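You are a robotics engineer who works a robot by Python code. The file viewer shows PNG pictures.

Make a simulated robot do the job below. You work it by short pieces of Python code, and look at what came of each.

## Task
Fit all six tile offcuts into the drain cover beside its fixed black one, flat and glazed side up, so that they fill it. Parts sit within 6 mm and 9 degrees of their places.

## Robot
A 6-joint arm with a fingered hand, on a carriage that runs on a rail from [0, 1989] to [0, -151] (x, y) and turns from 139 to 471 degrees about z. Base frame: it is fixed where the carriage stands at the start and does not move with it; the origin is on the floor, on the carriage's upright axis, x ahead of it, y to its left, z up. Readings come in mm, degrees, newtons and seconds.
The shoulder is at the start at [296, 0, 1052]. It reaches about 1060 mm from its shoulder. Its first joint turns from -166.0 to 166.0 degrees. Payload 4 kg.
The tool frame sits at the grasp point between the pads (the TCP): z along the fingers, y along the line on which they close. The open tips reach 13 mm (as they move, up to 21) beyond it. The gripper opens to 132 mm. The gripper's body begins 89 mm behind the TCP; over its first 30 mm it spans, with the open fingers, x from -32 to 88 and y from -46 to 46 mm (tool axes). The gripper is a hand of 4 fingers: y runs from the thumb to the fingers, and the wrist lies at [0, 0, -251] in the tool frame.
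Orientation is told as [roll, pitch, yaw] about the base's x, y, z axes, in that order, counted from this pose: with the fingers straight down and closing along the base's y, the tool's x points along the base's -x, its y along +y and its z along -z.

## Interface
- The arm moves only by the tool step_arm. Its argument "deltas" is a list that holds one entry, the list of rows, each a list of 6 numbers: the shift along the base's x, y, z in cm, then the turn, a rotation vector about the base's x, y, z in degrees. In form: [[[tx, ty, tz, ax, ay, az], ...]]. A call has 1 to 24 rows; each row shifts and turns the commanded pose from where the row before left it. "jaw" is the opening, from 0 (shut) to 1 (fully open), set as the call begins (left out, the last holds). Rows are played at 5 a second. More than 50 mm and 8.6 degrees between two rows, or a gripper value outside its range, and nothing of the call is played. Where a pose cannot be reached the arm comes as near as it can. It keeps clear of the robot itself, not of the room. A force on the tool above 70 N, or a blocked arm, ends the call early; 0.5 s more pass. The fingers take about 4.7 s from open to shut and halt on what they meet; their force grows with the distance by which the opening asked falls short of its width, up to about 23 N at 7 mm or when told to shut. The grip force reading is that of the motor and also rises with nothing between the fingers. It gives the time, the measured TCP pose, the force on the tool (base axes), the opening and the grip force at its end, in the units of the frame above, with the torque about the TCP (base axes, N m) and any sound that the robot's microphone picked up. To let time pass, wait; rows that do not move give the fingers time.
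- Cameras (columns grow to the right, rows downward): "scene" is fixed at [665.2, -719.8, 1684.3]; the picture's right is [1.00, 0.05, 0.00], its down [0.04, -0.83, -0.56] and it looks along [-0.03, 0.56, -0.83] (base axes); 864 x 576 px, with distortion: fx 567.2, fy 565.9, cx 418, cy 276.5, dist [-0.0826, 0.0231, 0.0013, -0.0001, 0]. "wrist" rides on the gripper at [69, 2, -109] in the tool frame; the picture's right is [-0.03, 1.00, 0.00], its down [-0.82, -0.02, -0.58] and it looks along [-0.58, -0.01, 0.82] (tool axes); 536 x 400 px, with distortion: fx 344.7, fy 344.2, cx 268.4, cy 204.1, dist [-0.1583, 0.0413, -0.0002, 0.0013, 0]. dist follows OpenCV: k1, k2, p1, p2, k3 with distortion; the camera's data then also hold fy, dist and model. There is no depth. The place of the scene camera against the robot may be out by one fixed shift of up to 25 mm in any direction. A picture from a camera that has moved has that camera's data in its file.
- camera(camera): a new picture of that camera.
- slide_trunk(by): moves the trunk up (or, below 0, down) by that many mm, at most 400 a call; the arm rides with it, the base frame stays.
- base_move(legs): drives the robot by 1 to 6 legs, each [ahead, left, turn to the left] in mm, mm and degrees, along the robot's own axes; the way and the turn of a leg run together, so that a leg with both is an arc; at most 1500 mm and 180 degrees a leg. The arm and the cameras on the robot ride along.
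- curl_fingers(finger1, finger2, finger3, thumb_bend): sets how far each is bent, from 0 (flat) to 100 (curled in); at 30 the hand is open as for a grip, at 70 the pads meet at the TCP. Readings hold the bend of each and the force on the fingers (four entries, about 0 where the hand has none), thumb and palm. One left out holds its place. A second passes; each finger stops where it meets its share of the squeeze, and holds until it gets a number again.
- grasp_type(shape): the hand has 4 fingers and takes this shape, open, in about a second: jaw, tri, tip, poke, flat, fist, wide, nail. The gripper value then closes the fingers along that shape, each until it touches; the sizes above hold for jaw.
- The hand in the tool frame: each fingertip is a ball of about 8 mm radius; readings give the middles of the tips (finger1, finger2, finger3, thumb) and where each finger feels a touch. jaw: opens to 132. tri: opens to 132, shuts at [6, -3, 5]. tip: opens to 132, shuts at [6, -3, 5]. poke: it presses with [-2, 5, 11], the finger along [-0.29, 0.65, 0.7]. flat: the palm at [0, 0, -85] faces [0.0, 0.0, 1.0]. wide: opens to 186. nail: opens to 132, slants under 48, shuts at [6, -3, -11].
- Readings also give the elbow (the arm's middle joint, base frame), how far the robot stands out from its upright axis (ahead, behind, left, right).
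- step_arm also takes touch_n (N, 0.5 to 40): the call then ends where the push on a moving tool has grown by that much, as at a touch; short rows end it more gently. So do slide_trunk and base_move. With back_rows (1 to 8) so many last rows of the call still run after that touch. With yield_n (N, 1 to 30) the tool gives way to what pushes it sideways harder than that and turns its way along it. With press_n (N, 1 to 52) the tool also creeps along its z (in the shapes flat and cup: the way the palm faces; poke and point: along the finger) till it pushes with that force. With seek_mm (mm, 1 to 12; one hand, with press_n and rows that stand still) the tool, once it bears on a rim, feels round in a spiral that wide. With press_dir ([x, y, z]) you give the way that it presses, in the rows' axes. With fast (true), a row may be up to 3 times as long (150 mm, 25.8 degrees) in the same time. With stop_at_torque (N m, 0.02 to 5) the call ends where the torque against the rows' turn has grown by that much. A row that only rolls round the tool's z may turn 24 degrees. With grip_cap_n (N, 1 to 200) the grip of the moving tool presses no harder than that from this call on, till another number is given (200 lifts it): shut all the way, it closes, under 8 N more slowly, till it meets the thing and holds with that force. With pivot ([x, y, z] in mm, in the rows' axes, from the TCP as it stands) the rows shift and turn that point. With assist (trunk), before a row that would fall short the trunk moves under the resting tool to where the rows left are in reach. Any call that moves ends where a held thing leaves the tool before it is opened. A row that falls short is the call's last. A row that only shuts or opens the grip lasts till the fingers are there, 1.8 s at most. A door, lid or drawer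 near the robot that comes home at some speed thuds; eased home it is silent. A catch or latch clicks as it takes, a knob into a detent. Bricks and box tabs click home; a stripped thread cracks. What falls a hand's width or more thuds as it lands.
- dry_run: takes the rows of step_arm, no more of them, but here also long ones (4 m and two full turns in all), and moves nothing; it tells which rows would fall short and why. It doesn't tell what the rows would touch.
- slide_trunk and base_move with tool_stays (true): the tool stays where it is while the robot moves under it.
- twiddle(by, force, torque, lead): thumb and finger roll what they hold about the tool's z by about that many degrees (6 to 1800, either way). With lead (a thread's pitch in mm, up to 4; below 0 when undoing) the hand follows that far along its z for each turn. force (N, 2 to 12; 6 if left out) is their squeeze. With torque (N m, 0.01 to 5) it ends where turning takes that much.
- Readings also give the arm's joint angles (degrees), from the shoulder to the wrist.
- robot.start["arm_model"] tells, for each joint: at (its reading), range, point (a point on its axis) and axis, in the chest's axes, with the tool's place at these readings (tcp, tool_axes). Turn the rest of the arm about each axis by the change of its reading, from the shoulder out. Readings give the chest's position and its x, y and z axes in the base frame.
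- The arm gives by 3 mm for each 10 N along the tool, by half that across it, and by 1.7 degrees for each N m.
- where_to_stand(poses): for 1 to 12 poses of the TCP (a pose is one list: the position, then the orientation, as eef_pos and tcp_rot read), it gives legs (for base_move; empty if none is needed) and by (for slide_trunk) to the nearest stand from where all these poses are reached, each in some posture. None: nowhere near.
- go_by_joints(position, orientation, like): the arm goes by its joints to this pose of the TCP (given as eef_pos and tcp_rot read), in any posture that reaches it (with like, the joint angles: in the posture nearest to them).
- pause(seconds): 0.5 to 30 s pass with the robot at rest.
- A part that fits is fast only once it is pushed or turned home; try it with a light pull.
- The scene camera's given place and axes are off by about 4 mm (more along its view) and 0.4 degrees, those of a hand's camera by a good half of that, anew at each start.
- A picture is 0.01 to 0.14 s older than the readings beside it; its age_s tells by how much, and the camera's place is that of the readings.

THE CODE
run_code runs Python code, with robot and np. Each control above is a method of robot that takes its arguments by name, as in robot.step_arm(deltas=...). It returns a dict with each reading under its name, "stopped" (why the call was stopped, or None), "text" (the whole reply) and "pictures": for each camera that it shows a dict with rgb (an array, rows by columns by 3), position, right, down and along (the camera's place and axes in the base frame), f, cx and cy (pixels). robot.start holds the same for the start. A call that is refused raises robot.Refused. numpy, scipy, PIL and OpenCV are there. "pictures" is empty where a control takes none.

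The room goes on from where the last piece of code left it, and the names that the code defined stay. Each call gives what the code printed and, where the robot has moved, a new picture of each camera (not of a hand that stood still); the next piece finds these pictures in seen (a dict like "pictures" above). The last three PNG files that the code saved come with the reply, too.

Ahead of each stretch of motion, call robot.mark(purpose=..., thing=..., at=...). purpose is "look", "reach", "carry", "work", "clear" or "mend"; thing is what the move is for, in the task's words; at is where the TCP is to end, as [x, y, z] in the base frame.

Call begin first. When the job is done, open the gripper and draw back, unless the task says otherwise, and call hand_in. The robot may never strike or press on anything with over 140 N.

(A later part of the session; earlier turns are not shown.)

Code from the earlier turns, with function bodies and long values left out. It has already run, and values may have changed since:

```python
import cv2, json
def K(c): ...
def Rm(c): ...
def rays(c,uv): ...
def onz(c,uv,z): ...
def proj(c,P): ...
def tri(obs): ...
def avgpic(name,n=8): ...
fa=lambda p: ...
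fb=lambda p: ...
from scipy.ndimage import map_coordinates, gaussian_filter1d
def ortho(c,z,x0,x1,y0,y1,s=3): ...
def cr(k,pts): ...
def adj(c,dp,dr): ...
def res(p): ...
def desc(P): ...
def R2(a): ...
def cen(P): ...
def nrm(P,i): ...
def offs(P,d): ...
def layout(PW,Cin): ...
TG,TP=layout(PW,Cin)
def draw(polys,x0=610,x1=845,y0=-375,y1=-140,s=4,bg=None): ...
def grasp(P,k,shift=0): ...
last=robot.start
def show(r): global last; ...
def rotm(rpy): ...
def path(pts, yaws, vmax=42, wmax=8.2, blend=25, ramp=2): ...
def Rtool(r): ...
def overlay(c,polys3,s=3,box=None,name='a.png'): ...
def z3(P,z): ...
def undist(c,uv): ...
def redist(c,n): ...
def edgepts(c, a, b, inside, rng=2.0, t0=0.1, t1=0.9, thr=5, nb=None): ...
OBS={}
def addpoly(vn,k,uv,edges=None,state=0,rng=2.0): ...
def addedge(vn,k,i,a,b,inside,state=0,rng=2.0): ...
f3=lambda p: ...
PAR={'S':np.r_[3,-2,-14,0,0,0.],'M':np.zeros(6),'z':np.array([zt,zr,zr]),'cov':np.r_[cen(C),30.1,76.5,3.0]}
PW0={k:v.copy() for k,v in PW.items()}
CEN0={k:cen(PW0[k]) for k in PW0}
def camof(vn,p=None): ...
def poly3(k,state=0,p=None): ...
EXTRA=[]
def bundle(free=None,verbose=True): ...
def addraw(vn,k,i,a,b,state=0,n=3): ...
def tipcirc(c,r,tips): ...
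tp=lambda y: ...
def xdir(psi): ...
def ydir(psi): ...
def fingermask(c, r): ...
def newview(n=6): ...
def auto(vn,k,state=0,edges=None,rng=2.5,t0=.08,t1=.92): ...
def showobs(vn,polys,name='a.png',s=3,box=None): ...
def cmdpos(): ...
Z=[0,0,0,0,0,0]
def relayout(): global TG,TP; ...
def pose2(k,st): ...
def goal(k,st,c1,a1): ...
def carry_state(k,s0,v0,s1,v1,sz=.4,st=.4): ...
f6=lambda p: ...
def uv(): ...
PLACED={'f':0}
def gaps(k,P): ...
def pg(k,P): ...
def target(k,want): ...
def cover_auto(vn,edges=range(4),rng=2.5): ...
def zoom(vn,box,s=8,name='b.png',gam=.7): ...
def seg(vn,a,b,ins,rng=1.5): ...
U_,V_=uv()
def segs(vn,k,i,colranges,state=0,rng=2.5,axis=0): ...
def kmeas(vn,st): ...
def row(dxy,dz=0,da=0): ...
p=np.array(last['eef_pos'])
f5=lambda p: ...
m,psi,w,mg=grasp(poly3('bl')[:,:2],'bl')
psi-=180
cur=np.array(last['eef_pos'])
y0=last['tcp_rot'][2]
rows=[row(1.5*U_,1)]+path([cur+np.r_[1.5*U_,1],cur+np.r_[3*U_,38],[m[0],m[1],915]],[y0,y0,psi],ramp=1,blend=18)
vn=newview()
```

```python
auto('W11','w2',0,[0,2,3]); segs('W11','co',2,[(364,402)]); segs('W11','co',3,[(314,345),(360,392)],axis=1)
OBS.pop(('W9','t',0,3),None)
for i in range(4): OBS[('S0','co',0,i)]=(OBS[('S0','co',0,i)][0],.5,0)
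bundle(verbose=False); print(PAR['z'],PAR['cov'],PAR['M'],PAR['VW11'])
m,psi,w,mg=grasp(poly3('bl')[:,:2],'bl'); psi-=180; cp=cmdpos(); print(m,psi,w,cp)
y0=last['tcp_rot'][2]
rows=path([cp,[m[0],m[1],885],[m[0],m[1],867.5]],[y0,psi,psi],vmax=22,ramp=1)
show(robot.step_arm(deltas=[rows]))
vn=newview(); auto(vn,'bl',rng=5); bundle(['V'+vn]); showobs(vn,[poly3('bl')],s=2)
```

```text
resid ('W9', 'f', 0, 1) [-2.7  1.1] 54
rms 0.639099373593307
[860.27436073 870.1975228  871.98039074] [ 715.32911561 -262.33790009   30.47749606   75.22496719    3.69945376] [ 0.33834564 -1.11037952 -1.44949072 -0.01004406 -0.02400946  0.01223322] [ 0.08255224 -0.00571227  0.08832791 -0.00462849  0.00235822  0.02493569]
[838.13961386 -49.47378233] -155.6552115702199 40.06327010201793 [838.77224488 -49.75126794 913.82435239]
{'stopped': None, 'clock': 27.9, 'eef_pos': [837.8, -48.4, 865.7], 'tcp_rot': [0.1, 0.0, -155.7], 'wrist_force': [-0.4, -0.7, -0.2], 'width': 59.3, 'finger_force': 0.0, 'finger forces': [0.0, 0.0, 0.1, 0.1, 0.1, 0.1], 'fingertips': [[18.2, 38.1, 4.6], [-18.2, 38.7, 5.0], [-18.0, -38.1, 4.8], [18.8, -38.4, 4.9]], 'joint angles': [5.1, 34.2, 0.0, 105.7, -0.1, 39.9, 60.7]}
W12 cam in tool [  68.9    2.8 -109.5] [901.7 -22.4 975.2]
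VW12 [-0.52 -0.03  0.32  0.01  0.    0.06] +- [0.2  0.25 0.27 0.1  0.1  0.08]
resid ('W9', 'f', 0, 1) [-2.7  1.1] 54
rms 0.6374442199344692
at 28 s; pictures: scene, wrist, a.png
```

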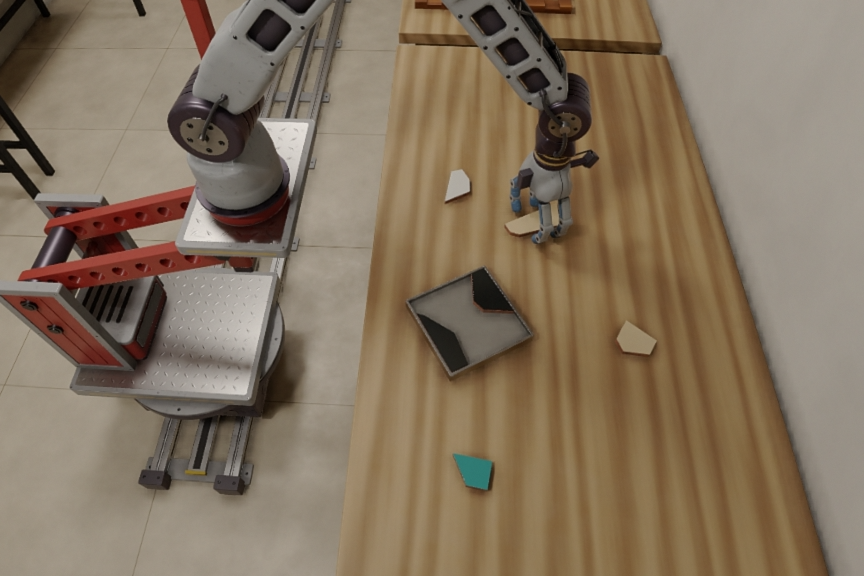

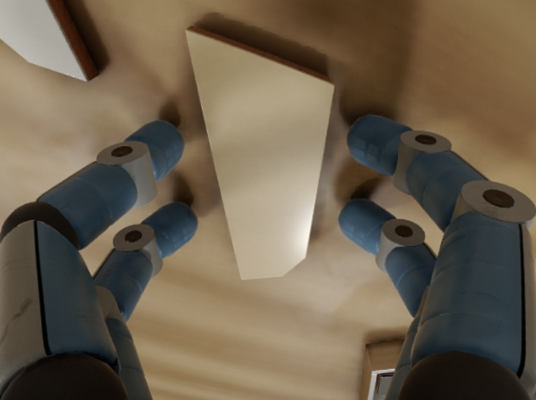

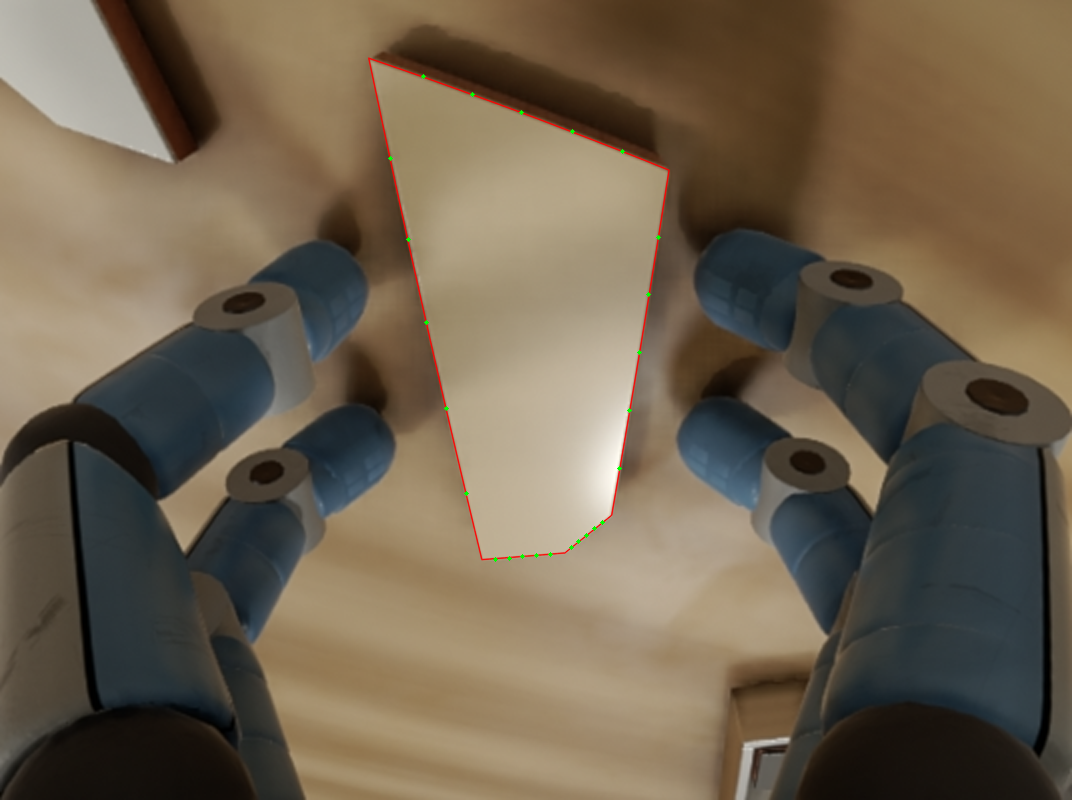

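```python
auto('W12','w2',0,[0,2,3])
show(robot.step_arm(deltas=[[Z]*3],press_n=3))
show(robot.step_arm(deltas=[[Z]*3],jaw=0,grip_cap_n=10,press_n=3))
def gripstate(k,st,vn,init=None,stilt=.3):
    nm='T%s%d'%(k,st); PAR[nm]=np.r_[CEN0[k],0,PAR['z'][0],0,0] if init is None else init
    EXTRA.append(lambda p:[(p[nm][3]-p['z'][0])/.3,p[nm][4]/stilt,p[nm][5]/stilt])
    auto(vn,k,st,rng=7); bundle([nm],False); auto(vn,k,st,rng=2); bundle([nm,'V'+vn])
vn=newview(); auto(vn,'w2',0,[0,2,3],rng=4); gripstate('bl',1,vn)
from scipy.optimize import minimize
def best(k,bias={}):
    P0=poly3(k)[:,:2]; P0=P0-cen(P0); f=lambda x:P0@R2(x[2]).T+x[:2]
    con=lambda x:np.concatenate([np.array(v)-bias.get(a,0) for a,v in gaps(k,f(x)).items()])-x[3]
    x=minimize(lambda x:-x[3]+.01*np.sum((x[:3]-TP[k])**2),np.r_[TP[k],0],constraints={'type':'ineq','fun':con},method='SLSQP').x
    pg(k,f(x)); return x[:2],x[2]
relayout(); print(best('bl'))
showobs(vn,[poly3('bl',1)],s=2)
```

```text
{'stopped': None, 'clock': 28.9, 'eef_pos': [839.1, -49.3, 864.4], 'tcp_rot': [0.1, 0.0, -155.7], 'wrist_force': [-0.2, 0.2, 3.0], 'width': 59.3, 'finger_force': 0.0, 'finger forces': [0.0, 0.1, 2.6, 0.0, 0.1, 0.1], 'fingertips': [[18.2, 38.1, 4.6], [-18.2, 38.7, 5.0], [-18.0, -38.1, 4.8], [18.8, -38.4, 4.9]], 'joint angles': [5.2, 34.4, 0.0, 105.8, -0.1, 39.7, 60.6]}
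{'stopped': None, 'clock': 31.5, 'eef_pos': [839.1, -49.5, 864.0], 'tcp_rot': [0.1, 0.0, -155.5], 'wrist_force': [1.4, -0.7, 2.6], 'width': 35.8, 'finger_force': 9.9, 'finger forces': [9.9, 10.1, 7.9, 0.0, 8.5, 0.0], 'fingertips': [[18.0, 29.0, 5.4], [-17.8, 24.0, 4.9], [-17.0, -21.7, 4.9], [18.3, -25.1, 5.6]], 'joint angles': [5.1, 34.5, 0.0, 105.7, -0.1, 39.7, 60.5]}
W13 cam in tool [  68.1    0.2 -109.5] [901.1 -21.3 973.5]
resid ('W9', 'f', 0, 1) [-2.7  1.1] 54
resid ('W12', 'w2', 0, 0) [-2.4 -2.7] 60
resid ('W13', 'w2', 0, 0) [ -9. -10.] 60
rms 0.9613913883283575
Tbl1 [854.84 -38.53  -0.31 860.28   0.     0.14] +- [0.22 0.22 0.16 0.27 0.27 0.21]
VW13 [-0.2  -1.11 -0.23 -0.11 -0.    0.04] +- [0.27 0.36 0.34 0.12 0.1  0.12]
resid ('W9', 'f', 0, 1) [-2.7  1.1] 54
resid ('W12', 'w2', 0, 0) [-2.4 -2.7] 60
rms 0.6521368440549994
gaps [1.23 2.31] rms 0.34
bl {'wall3': [1.9, 1.9], 'wall0': [1.9, 2.0], 'f': [1.9, 3.0], 'k': [3.9, 4.2]}
(array([ 677.56968002, -225.57331235]), np.float64(1.1108567597916932))
at 32 s; pictures: scene, wrist, a.png
```

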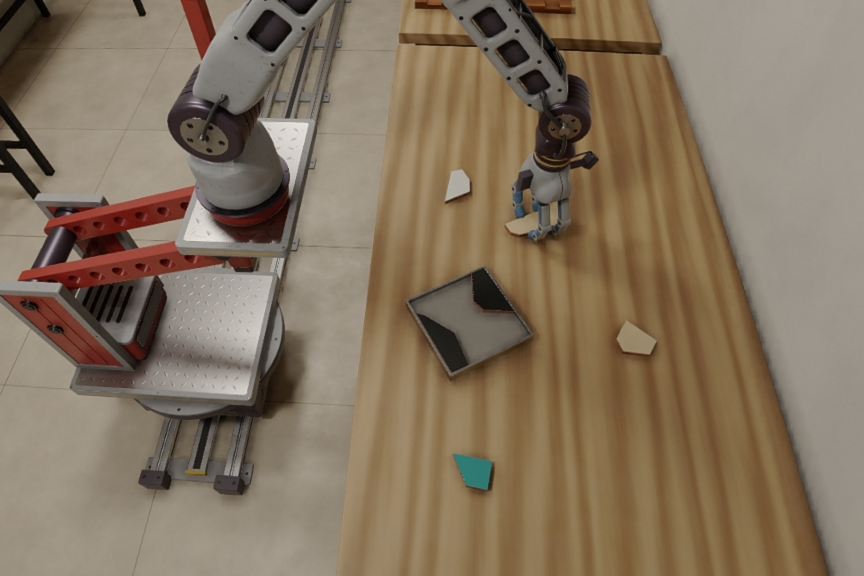

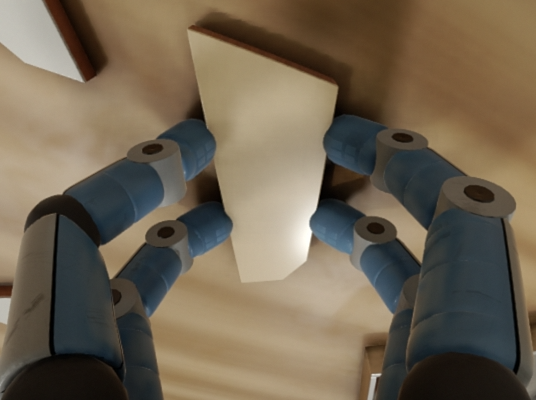

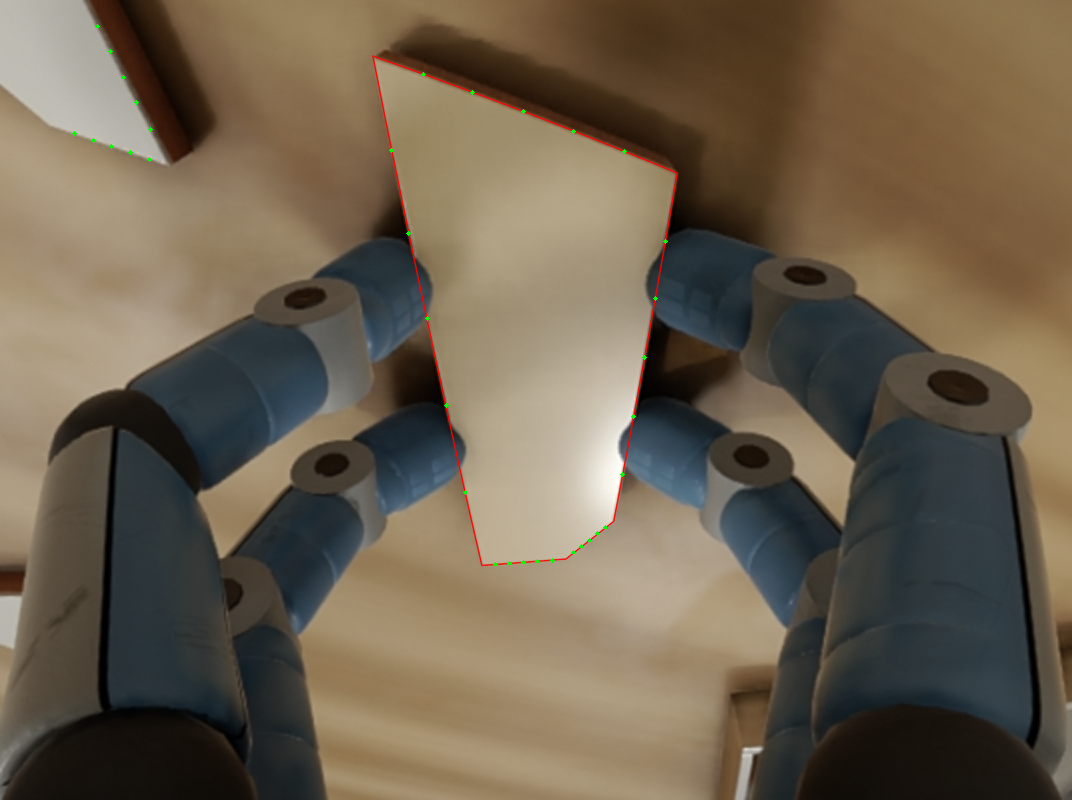

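```python
c1,a1=best('bl',{'wall3':.4}); g,da=goal('bl',1,c1,a1); print(g,da)
robot.mark(purpose='carry',thing='long beige tile offcut',at=[float(g[0]),float(g[1]),884.])
cur=np.array(last['eef_pos']); y0=last['tcp_rot'][2]
rows=[[0,0,.6,0,0,0]]+path([cur+[0,0,5],[cur[0],cur[1],915],[g[0],g[1],915],[g[0],g[1],890]],[y0,y0,y0+da,y0+da],vmax=36,ramp=2,blend=20)
show(robot.step_arm(deltas=[rows]))
vn=newview(); carry_state('bl',1,'W13',2,vn)
auto(vn,'bl',2); auto(vn,'k',8,[2,3],rng=3); auto(vn,'f',0,[0,1,2],rng=2.5); auto(vn,'co',0,[0,3],3.5,.03,.97)
bundle(['V'+vn,'Tbl2']); pg('bl',poly3('bl',2))
showobs(vn,[poly3('bl',2),poly3('co'),poly3('ci'),poly3('k',8),poly3('f')]); zoom(vn,(100,0,536,330),3)
```

```text
bl {'wall3': [2.2, 2.2], 'wall0': [1.8, 1.9], 'f': [1.8, 2.9], 'k': [3.7, 3.9]}
[ 678.12259583 -226.27114322] 1.4228113613852784
{'stopped': None, 'clock': 34.4, 'eef_pos': [678.9, -226.2, 890.7], 'tcp_rot': [0.0, 0.1, -154.0], 'wrist_force': [-0.1, -0.8, -0.9], 'width': 35.7, 'finger_force': 9.6, 'finger forces': [8.7, 8.2, 8.2, 0.1, 8.8, 0.1], 'fingertips': [[18.4, 27.4, 4.7], [-17.8, 24.0, 4.9], [-17.0, -21.7, 4.9], [18.3, -25.1, 5.6]], 'joint angles': [30.6, 22.2, 0.0, 123.2, 0.0, 34.5, 33.4]}
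W14 cam in tool [  67.8    0.3 -108.6] [ 739.8 -196.8  999.4]
VW14 [ 0.94 -0.58  0.73 -0.13 -0.02 -0.91] +- [0.25 0.31 0.33 0.12 0.11 0.18]
Tbl2 [ 694.76 -214.02    0.04  886.54    0.08    0.48] +- [0.17 0.22 0.23 0.43 0.37 0.27]
resid ('W9', 'f', 0, 1) [-2.7  1.1] 54
resid ('W12', 'w2', 0, 0) [-2.4 -2.7] 60
resid ('W14', 'k', 8, 3) [ 1.7 -4.3] 5
resid ('W14', 'co', 0, 3) [ 0.6 -2.8] 26
rms 0.7110520509889166
bl {'wall3': [2.8, 0.7], 'wall0': [3.6, 3.4], 'f': [1.0, 1.0], 'k': [5.8, 5.7]}
at 34 s; pictures: scene, wrist, a.png, b.png
```

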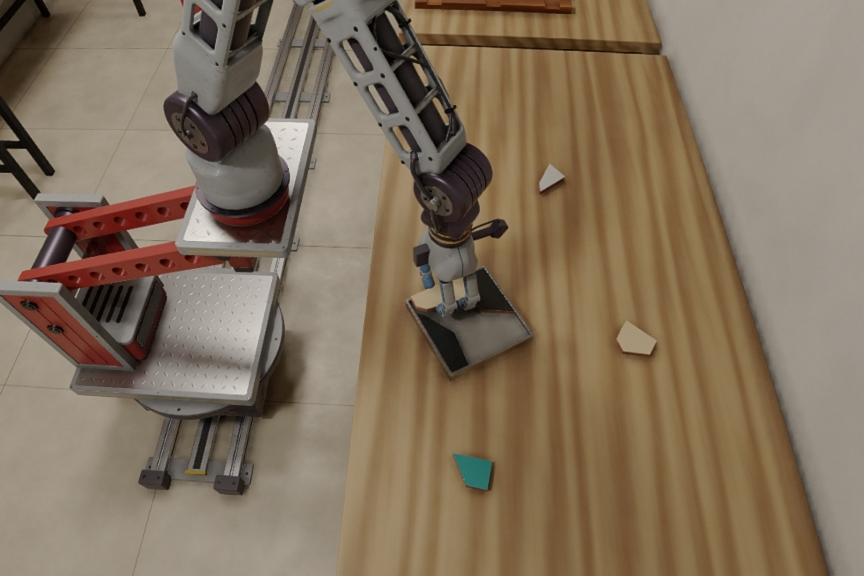

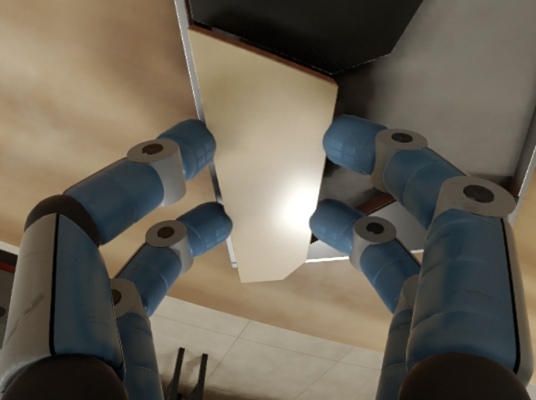

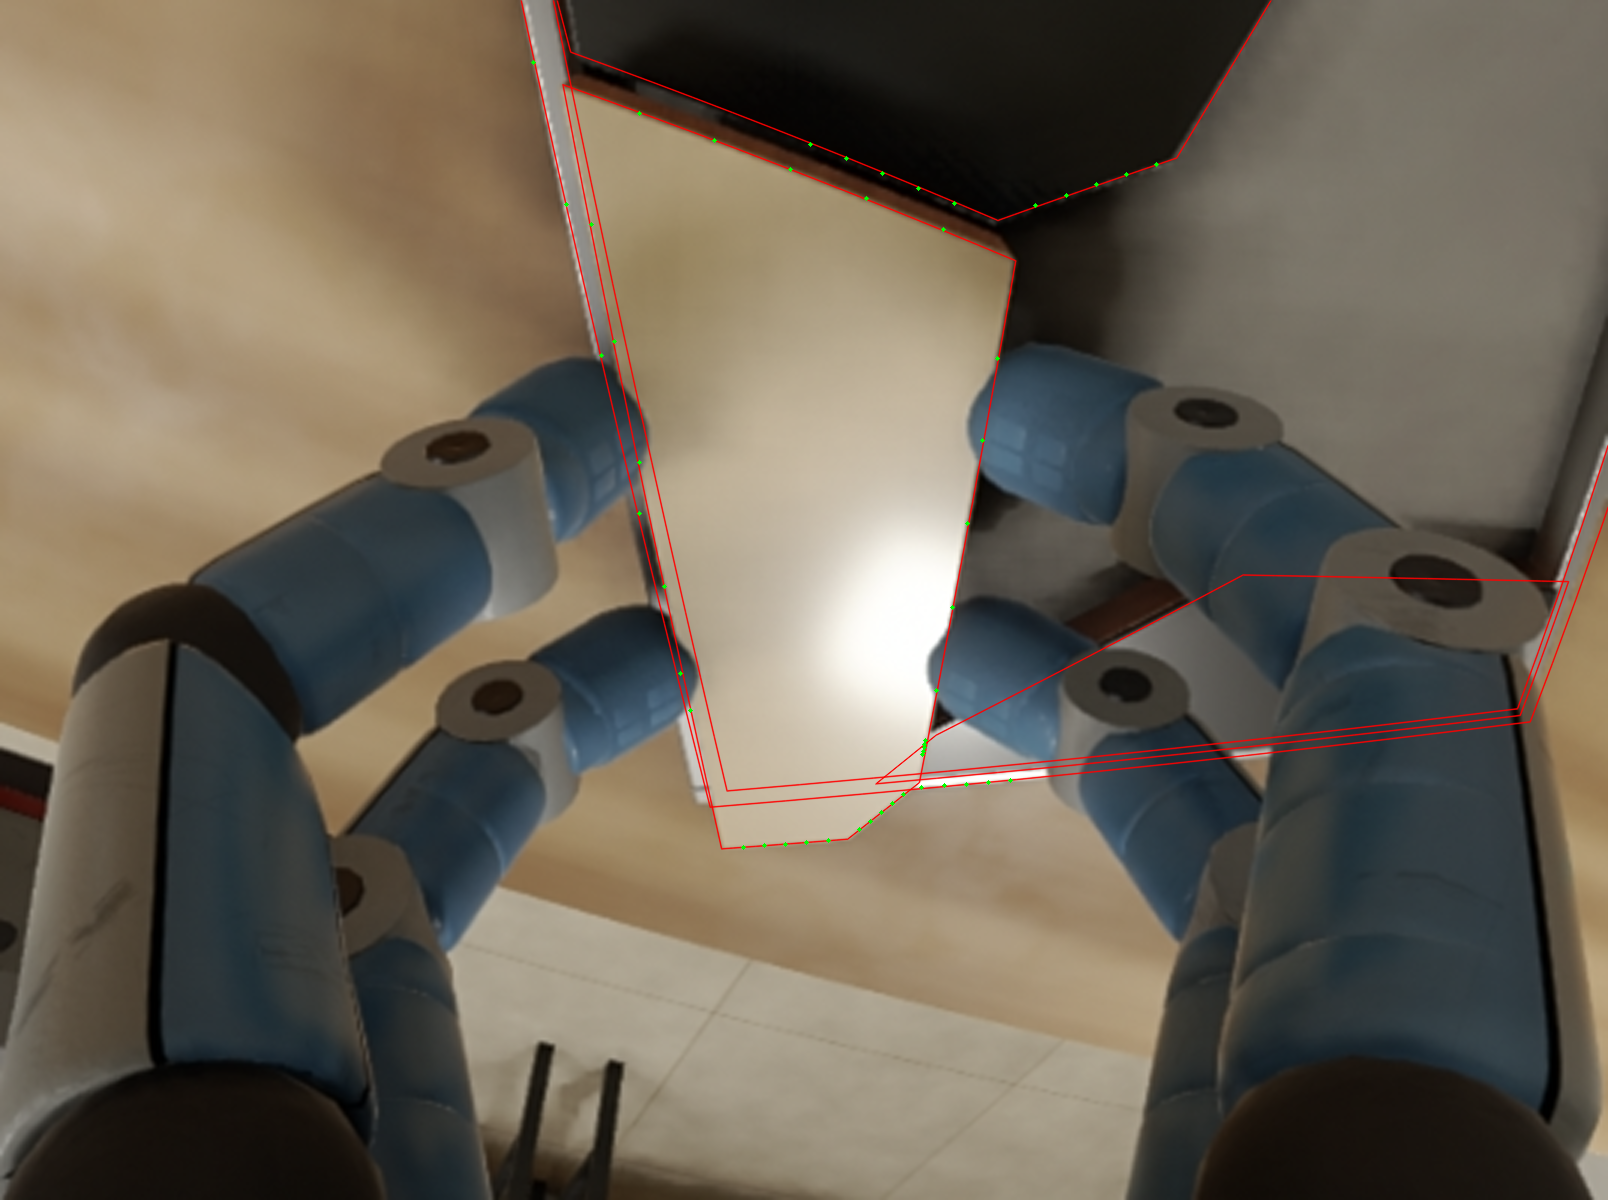

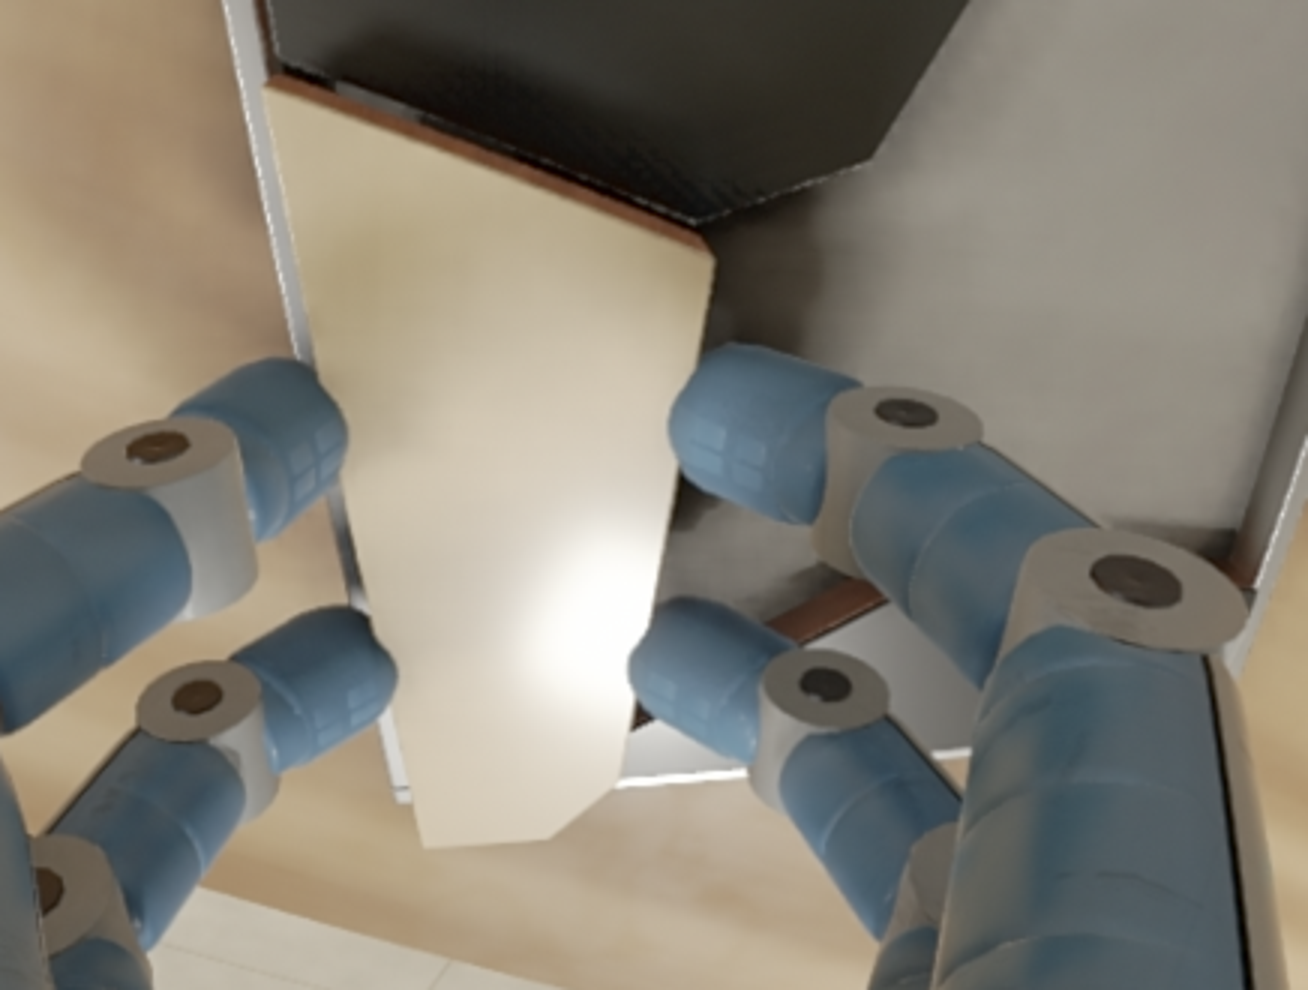

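```python
def F(box0,s): return lambda p:np.array(box0)+(np.array(p,float)+.5)/s-.5
def drop(vn,ks):
    for key in list(OBS):
        if key[0]==vn and key[1] in ks: OBS.pop(key)
ff=F((100,0),3); drop('W14',('k','co','ci'))
OBS.pop(('W9','f',0,1),None)
addraw('W14','co',3,ff((222,0)),ff((397,803)),n=30); addraw('W14','ci',3,ff((254,0)),ff((268,75)),n=4)
addraw('W14','co',0,ff((397,804)),ff((970,757)),n=30)
addraw('W14','f',0,ff((276,64)),ff((697,224)),n=30);addraw('W14','f',1,ff((697,224)),ff((873,163)),n=20);addraw('W14','f',2,ff((873,162)),ff((970,0)),n=20);addraw('W14','f',4,ff((265,0)),ff((276,64)),n=3)
addraw('W14','k',2,ff((632,733)),ff((888,603)),8,10)
addraw('W14','ci',1,ff((1306,438)),ff((1252,585)),n=6);addraw('W14','co',1,ff((1306,512)),ff((1240,680)),n=6)
import time; t0=time.time(); bundle(verbose=False); print(time.time()-t0)
print(PAR['z'],PAR['cov'],PAR['VW14'],PAR['Tbl2']); pg('bl',poly3('bl',2)); pg('k',poly3('k',8)); relayout(); c1,a1=best('bl',{'wall3':.2}); g,da=goal('bl',2,c1,a1); print(g-last['eef_pos'][:2],da,cmdpos())
showobs('W14',[poly3('bl',2),poly3('co'),poly3('ci'),poly3('k',8),poly3('f')])
```

```text
resid ('W14', 'ci', 0, 1) [ 0.1 -2.7] 6
resid ('W14', 'co', 0, 1) [3.6 0.7] 6
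rms 0.6678728874289254
7.107875108718872
[860.26743724 869.96435589 872.13994181] [ 715.78923225 -262.0979573    30.47933765   75.29607503    3.75356231] [ 0.63672844 -0.49370272  0.48650968  0.0157584  -0.0428988  -0.0233707 ] [ 694.73502286 -214.8910629     0.99055954  886.48653518    0.10117993    0.31671465]
bl {'wall3': [3.0, 2.6], 'wall0': [2.8, 3.0], 'f': [0.5, 0.1], 'k': [4.0, 4.3]}
k {'wall0': [0.2, -0.0], 'wall1': [0.7, 0.8]}
gaps [1.56 1.78] rms 0.27
bl {'wall3': [1.8, 1.8], 'wall0': [1.6, 1.9], 'f': [1.8, 1.6], 'k': [3.8, 4.1]}
[-1.41952457  0.27093256] 0.20781812886038287 [ 677.31106399 -226.42845746  890.02416332]
at 34 s; pictures: scene, wrist, a.png
```

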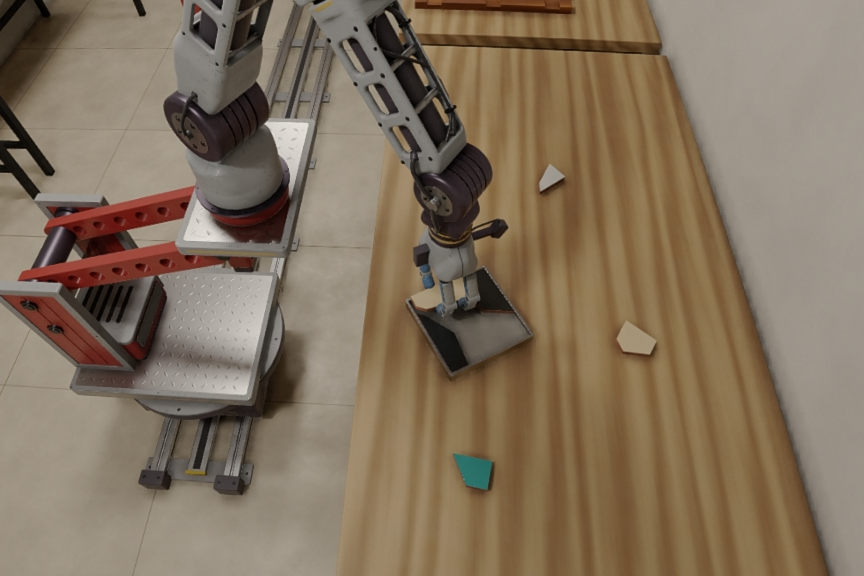

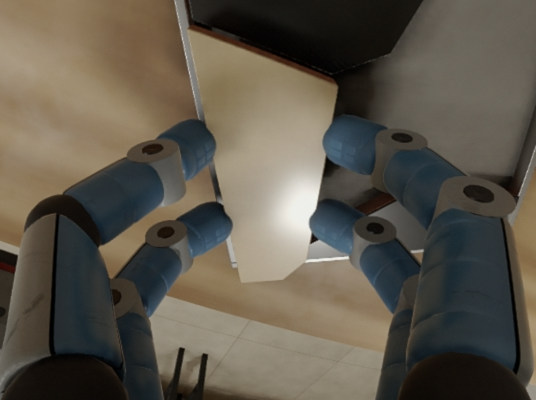

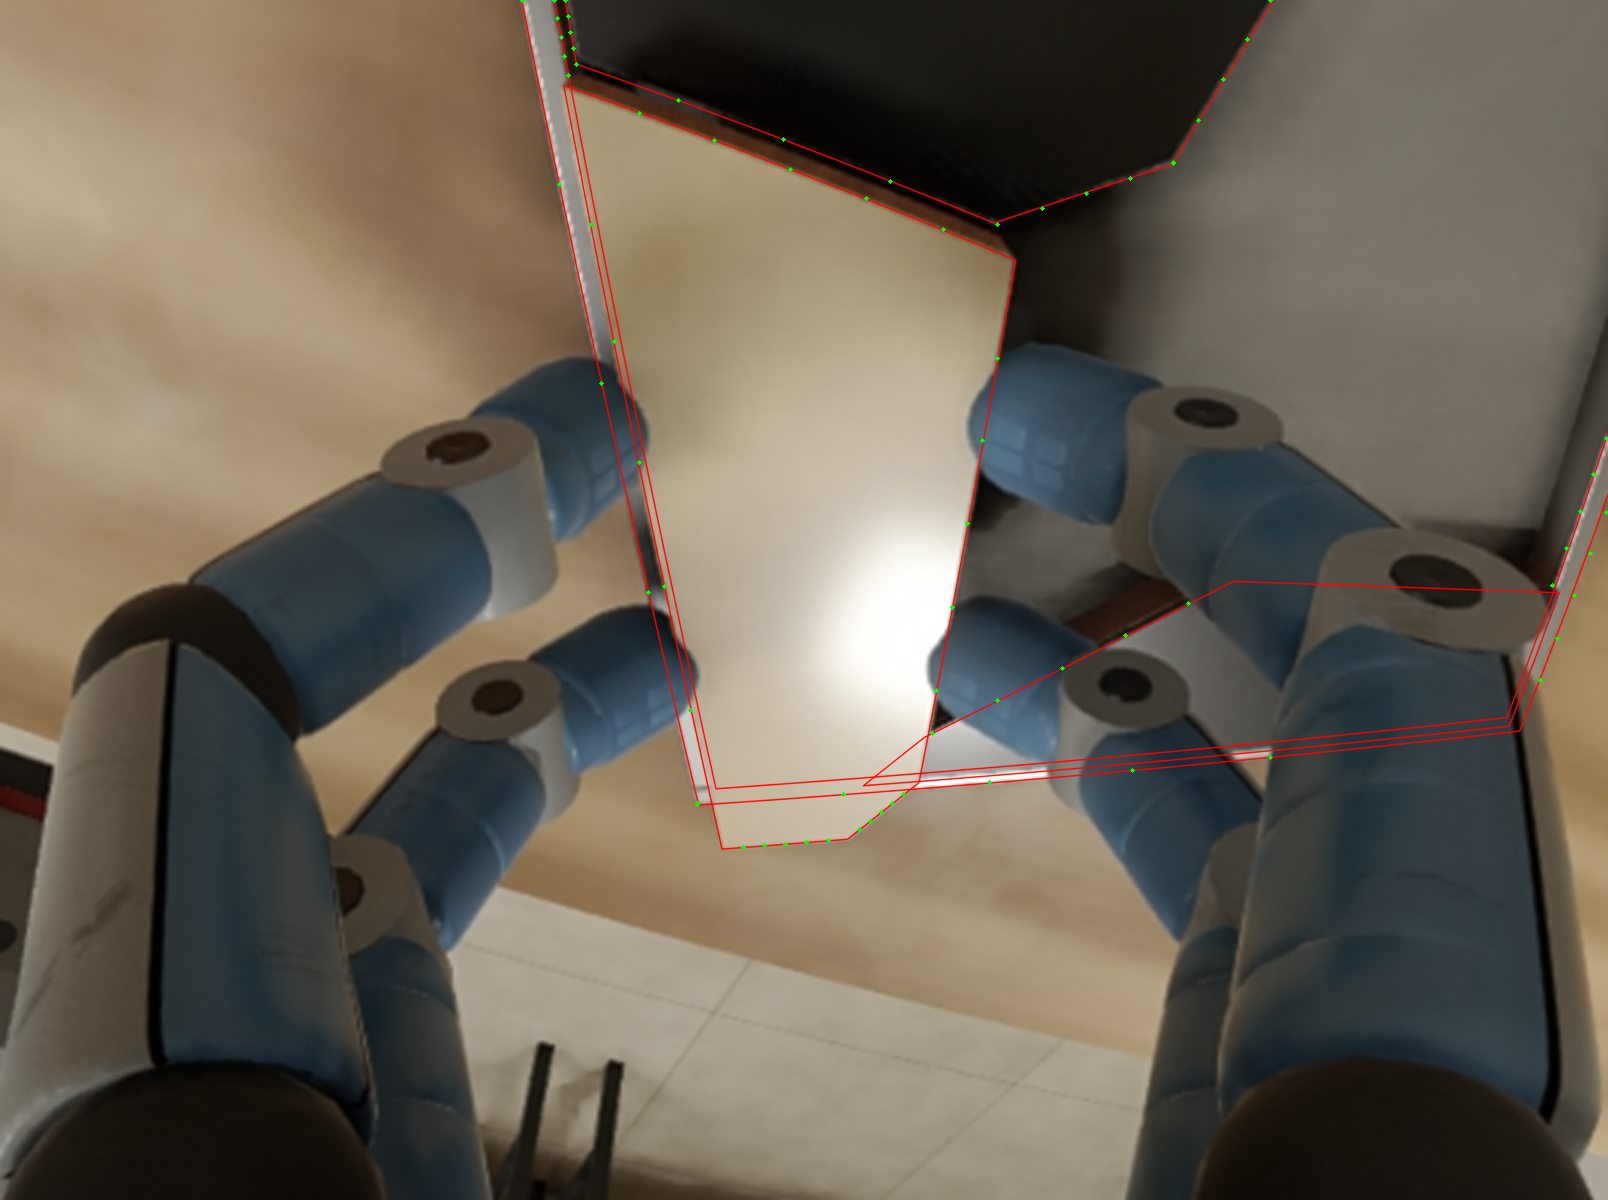

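```python
def heldmask(vn,k,st):
    c=camof(vn); M=c['mask'].astype(np.uint8)*0
    # finger mask from colour, grown over the grey joints by the geometric one
    im=c['rgbf']; blue=(im[...,2]>im[...,0]+10)&(im[...,2]>im[...,1]+2)
    M=cv2.morphologyEx(blue.astype(np.uint8),cv2.MORPH_CLOSE,cv2.getStructuringElement(cv2.MORPH_ELLIPSE,(15,15)))
    M|=cv2.erode(c['mask'].astype(np.uint8),np.ones((7,7),np.uint8))
    if k:
        P=poly3(k,st); D=np.concatenate([np.linspace(P[i],P[(i+1)%len(P)],8) for i in range(len(P))]); q=proj(c,np.r_[D,D-[0,0,8]])
        cv2.fillConvexPoly(M,cv2.convexHull(q.round().astype(np.int32)),1)
    return cv2.dilate(M,np.ones((7,7),np.uint8))>0
def track(v0,v1,items,m0,m1,rng=5,hw=2.5):
    c0,c1=camof(v0),camof(v1); ss=np.arange(-hw,hw+.01,.25); sh=np.arange(-rng,rng+.01,.1)
    def samp(c,q): return np.stack([map_coordinates(c['rgbf'][:,:,ch],[q[...,1],q[...,0]],order=1,mode='nearest') for ch in range(3)],-1)
    for k,st,edges in items:
        P=poly3(k,st)
        for i in edges:
            a,b=P[i],P[(i+1)%len(P)]; ts=np.linspace(.03,.97,int(np.linalg.norm(b-a)*1.5)); D=a+(b-a)*ts[:,None]; ok=np.ones(len(D),bool); QN=[]
            for c,m in((c0,m0),(c1,m1)):
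                q=proj(c,D); T=proj(c,D+(b-a)*.005)-q; T/=np.linalg.norm(T,axis=1)[:,None]; QN.append((q,np.c_[T[:,1],-T[:,0]]))
                inn=(q[:,0]>6)&(q[:,0]<529)&(q[:,1]>6)&(q[:,1]<393)&((D-c['position'])@c['along']>30); qi=np.clip(q.round().astype(int),0,[535,399]); ok&=inn&~m[qi[:,1],qi[:,0]]
            idx=np.where(ok)[0]; OBS.pop((v1,k,st,i),None)
            if len(idx)<8: continue
            (q0,n0),(q1,n1)=QN; out=[]
            for part in np.array_split(idx,2):
                A=samp(c0,q0[part,None]+ss[None,:,None]*n0[part,None]).mean(0); A=A-A.mean(0)
                B=samp(c1,q1[part,None,None]+(sh[:,None]+ss[None,:])[None,:,:,None]*n1[part,None,None]).mean(0); B=B-B.mean(1,keepdims=True)
                cc=(B*A).sum((1,2))/np.sqrt((A*A).sum()*(B*B).sum((1,2))+1e-6); ratio=np.sqrt((B*B).sum((1,2))/(A*A).sum()); cc=cc-.3*abs(np.log(ratio+1e-6)); j=cc.argmax()
                if cc[j]>.75 and A.std()>3 and 0<j<len(sh)-1:
                    out.append(undist(c1,q1[part]+sh[j]*n1[part]).mean(0))
            if out: OBS[(v1,k,st,i)]=(np.array([out[0],out[-1]]),len(idx)//2 if len(out)==2 else 2,0)
def statics(): return [('co',0,range(4)),('ci',0,range(4))]+[(k,s,range(len(PW0[k]))) for k,s in PLACED.items()]
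def allpolys(): return [poly3(k,s) for k,s,_ in statics()]
def recheck(k,s0,v0,s=2):
    vn=newview(); carry_state(k,s0,v0,s0+1,vn); auto(vn,k,s0+1,rng=2)
    for rng in(6,2):
        track(v0,vn,statics(),heldmask(v0,k,s0),heldmask(vn,k,s0+1),rng); bundle(['V'+vn,'T%s%d'%(k,s0+1)],rng==2)
    pg(k,poly3(k,s0+1)); showobs(vn,allpolys()+[poly3(k,s0+1)],s=s); return vn
for key in[('W14','ci',0,1),('W14','co',0,1)]: OBS[key]=(OBS[key][0],1.5,0)
show(robot.step_arm(deltas=[[row([-.8,.3],-2.5,.15),row([-.4,.1],-2.5),row([0,0],-1.3),row([0,0],-.5)]]))
vn=recheck('bl',2,'W14',3)
```

```text
{'stopped': None, 'clock': 35.7, 'eef_pos': [676.2, -224.7, 883.5], 'tcp_rot': [-0.1, 0.0, -154.0], 'wrist_force': [-0.4, 1.5, 1.7], 'width': 35.7, 'finger_force': 10.0, 'finger forces': [8.6, 8.2, 10.2, 0.0, 9.0, 0.0], 'fingertips': [[18.4, 27.4, 4.7], [-17.8, 24.0, 4.9], [-17.0, -21.7, 4.9], [18.3, -25.1, 5.6]], 'joint angles': [30.6, 22.9, 0.0, 123.7, 0.0, 33.4, 33.4]}
W15 cam in tool [  67.7    2.  -109.4] [ 738.  -197.   992.9]
rms 0.6309483702450744
VW15 [ 1.03  0.06 -0.2   0.01 -0.1   0.06] +- [0.27 0.24 0.25 0.1  0.1  0.1 ]
Tbl3 [ 693.18 -214.26    0.84  879.23    0.17    0.45] +- [0.19 0.15 0.15 0.34 0.35 0.24]
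rms 0.6307805607686545
bl {'wall3': [1.8, 1.0], 'wall0': [1.8, 1.9], 'f': [2.0, 1.5], 'k': [4.3, 4.5]}
at 36 s; pictures: scene, wrist, a.png
```

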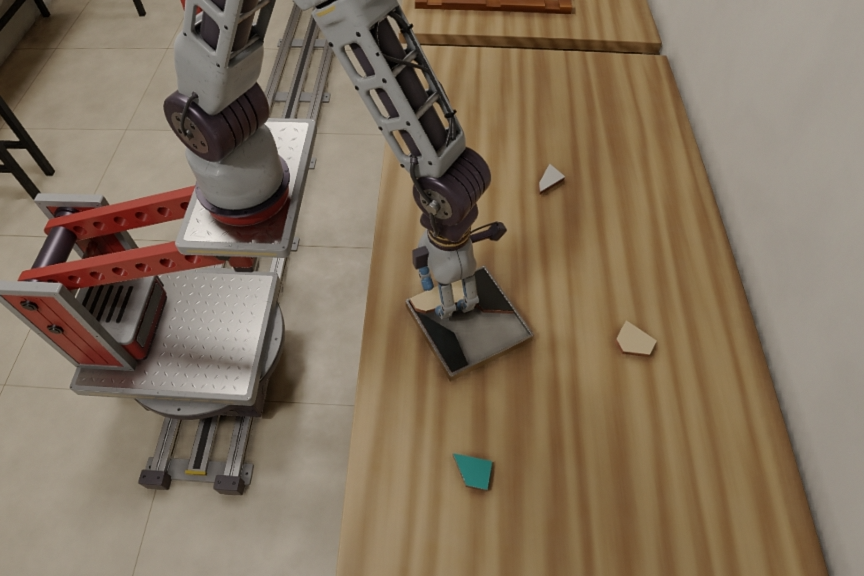

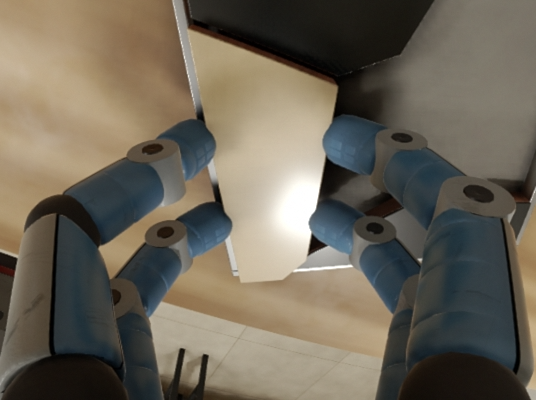

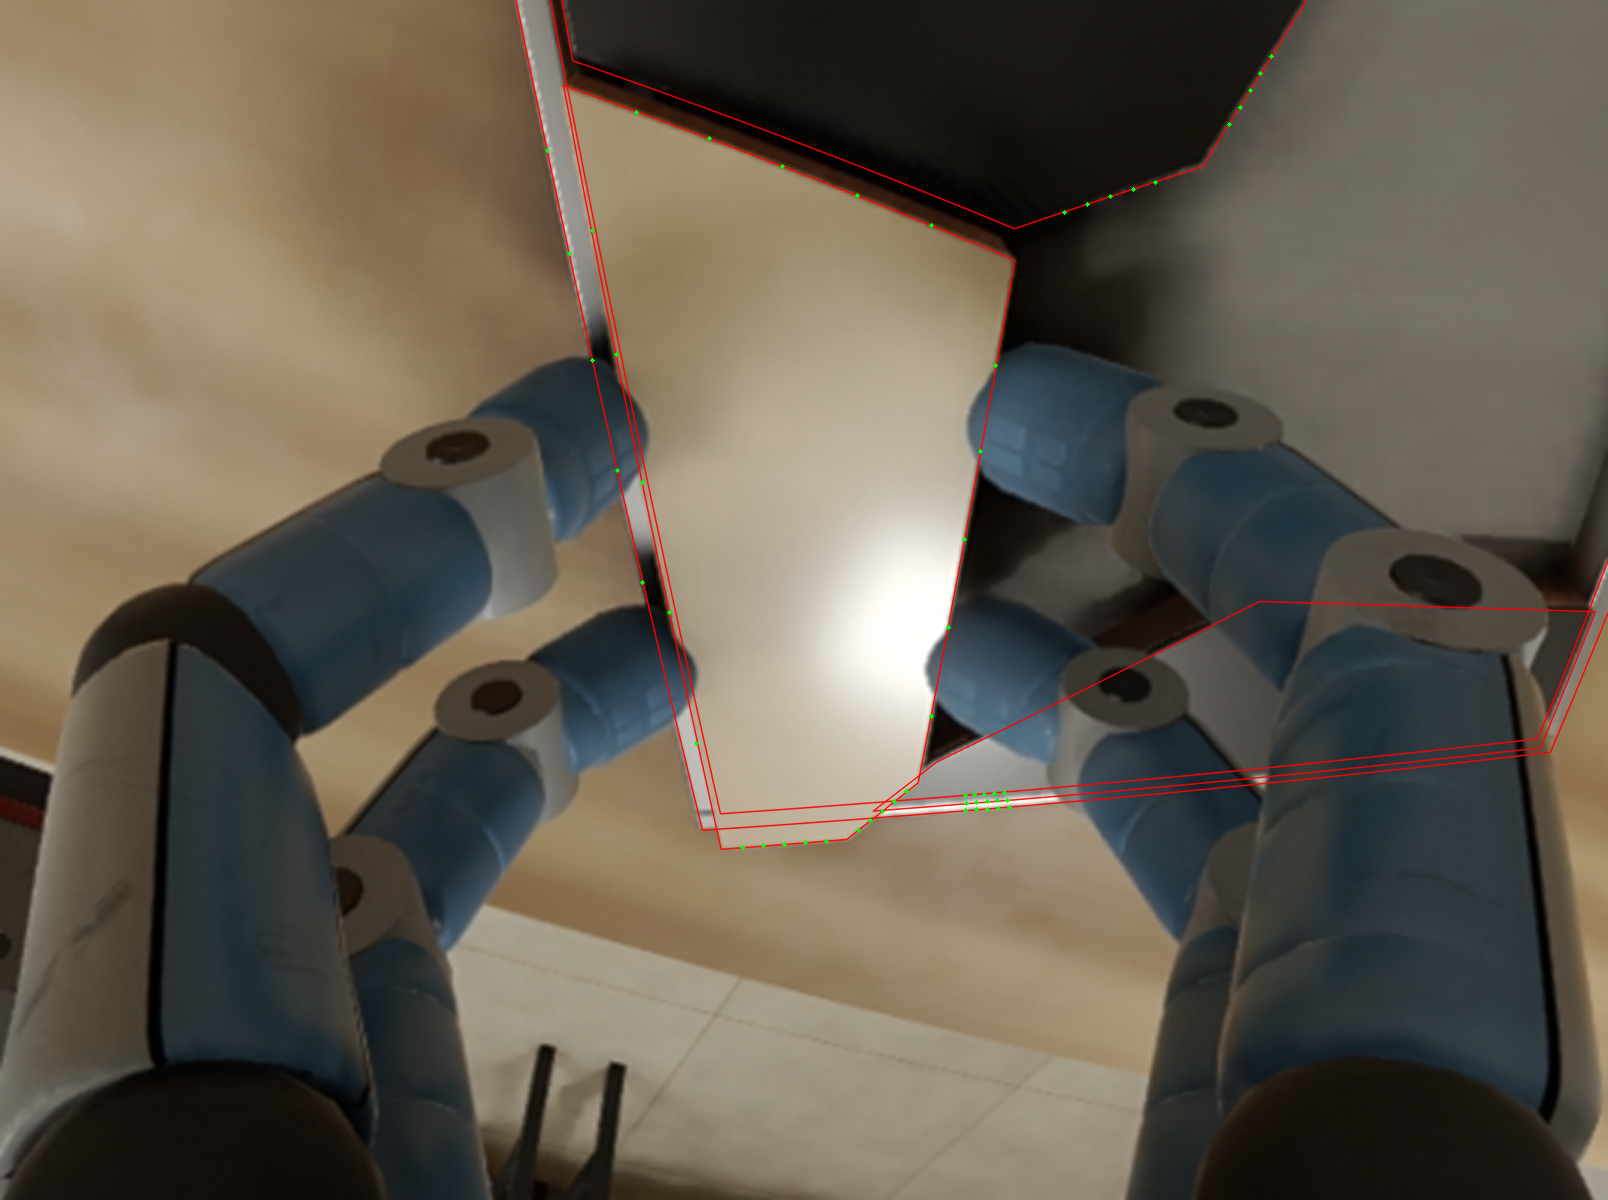

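```python
robot.mark(purpose='clear',thing='long beige tile offcut',at=last['eef_pos'])
show(robot.step_arm(deltas=[[Z]],jaw=50/132))
def placed(k,s0,v0,s=3):
    vn=newview(); nm='T%s%d'%(k,s0+1); PAR[nm]=PAR['T%s%d'%(k,s0)][:3].copy()
    for rng in(6,2):
        track(v0,vn,[i for i in statics() if i[0]!=k],heldmask(v0,k,s0),heldmask(vn,k,s0+1),rng); bundle(['V'+vn],False)
    for rng in(5,2):
        auto(vn,k,s0+1,rng=rng); bundle(['V'+vn,nm],rng==2)
    pg(k,poly3(k,s0+1)); PLACED[k]=s0+1; showobs(vn,allpolys(),s=s); zoom(vn,(100,0,436,330),4); return vn
vn=placed('bl',3,'W15')
```

```text
{'stopped': None, 'clock': 37.1, 'eef_pos': [676.1, -224.7, 883.5], 'tcp_rot': [0.0, 0.0, -154.0], 'wrist_force': [-0.1, 0.2, 0.0], 'width': 50.8, 'finger_force': 0.1, 'finger forces': [0.1, 0.1, 0.0, 0.0, 0.1, 0.0], 'fingertips': [[18.0, 34.1, 5.7], [-17.6, 32.7, 5.3], [-18.1, -33.4, 5.1], [17.8, -33.6, 5.0]], 'joint angles': [30.6, 22.8, 0.0, 123.8, -0.1, 33.3, 33.4]}
W16 cam in tool [  67.6    2.  -109.4] [ 737.7 -196.9  992.9]
rms 0.6216306888469698
rms 0.6212667754586225
resid ('W16', 'bl', 4, 0) [ 3.8 -2.6] 28
rms 0.654149286497906
VW16 [ 1.13 -0.01  0.    0.03 -0.11  0.02] +- [0.24 0.25 0.22 0.1  0.09 0.08]
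Tbl4 [ 692.4  -214.76    1.78] +- [0.15 0.12 0.14]
rms 0.6191830943835241
bl {'wall3': [1.2, 2.3], 'wall0': [0.6, 1.1], 'f': [2.5, 2.8], 'k': [2.8, 3.3]}
at 37 s; pictures: scene, wrist, a.png, b.png
```

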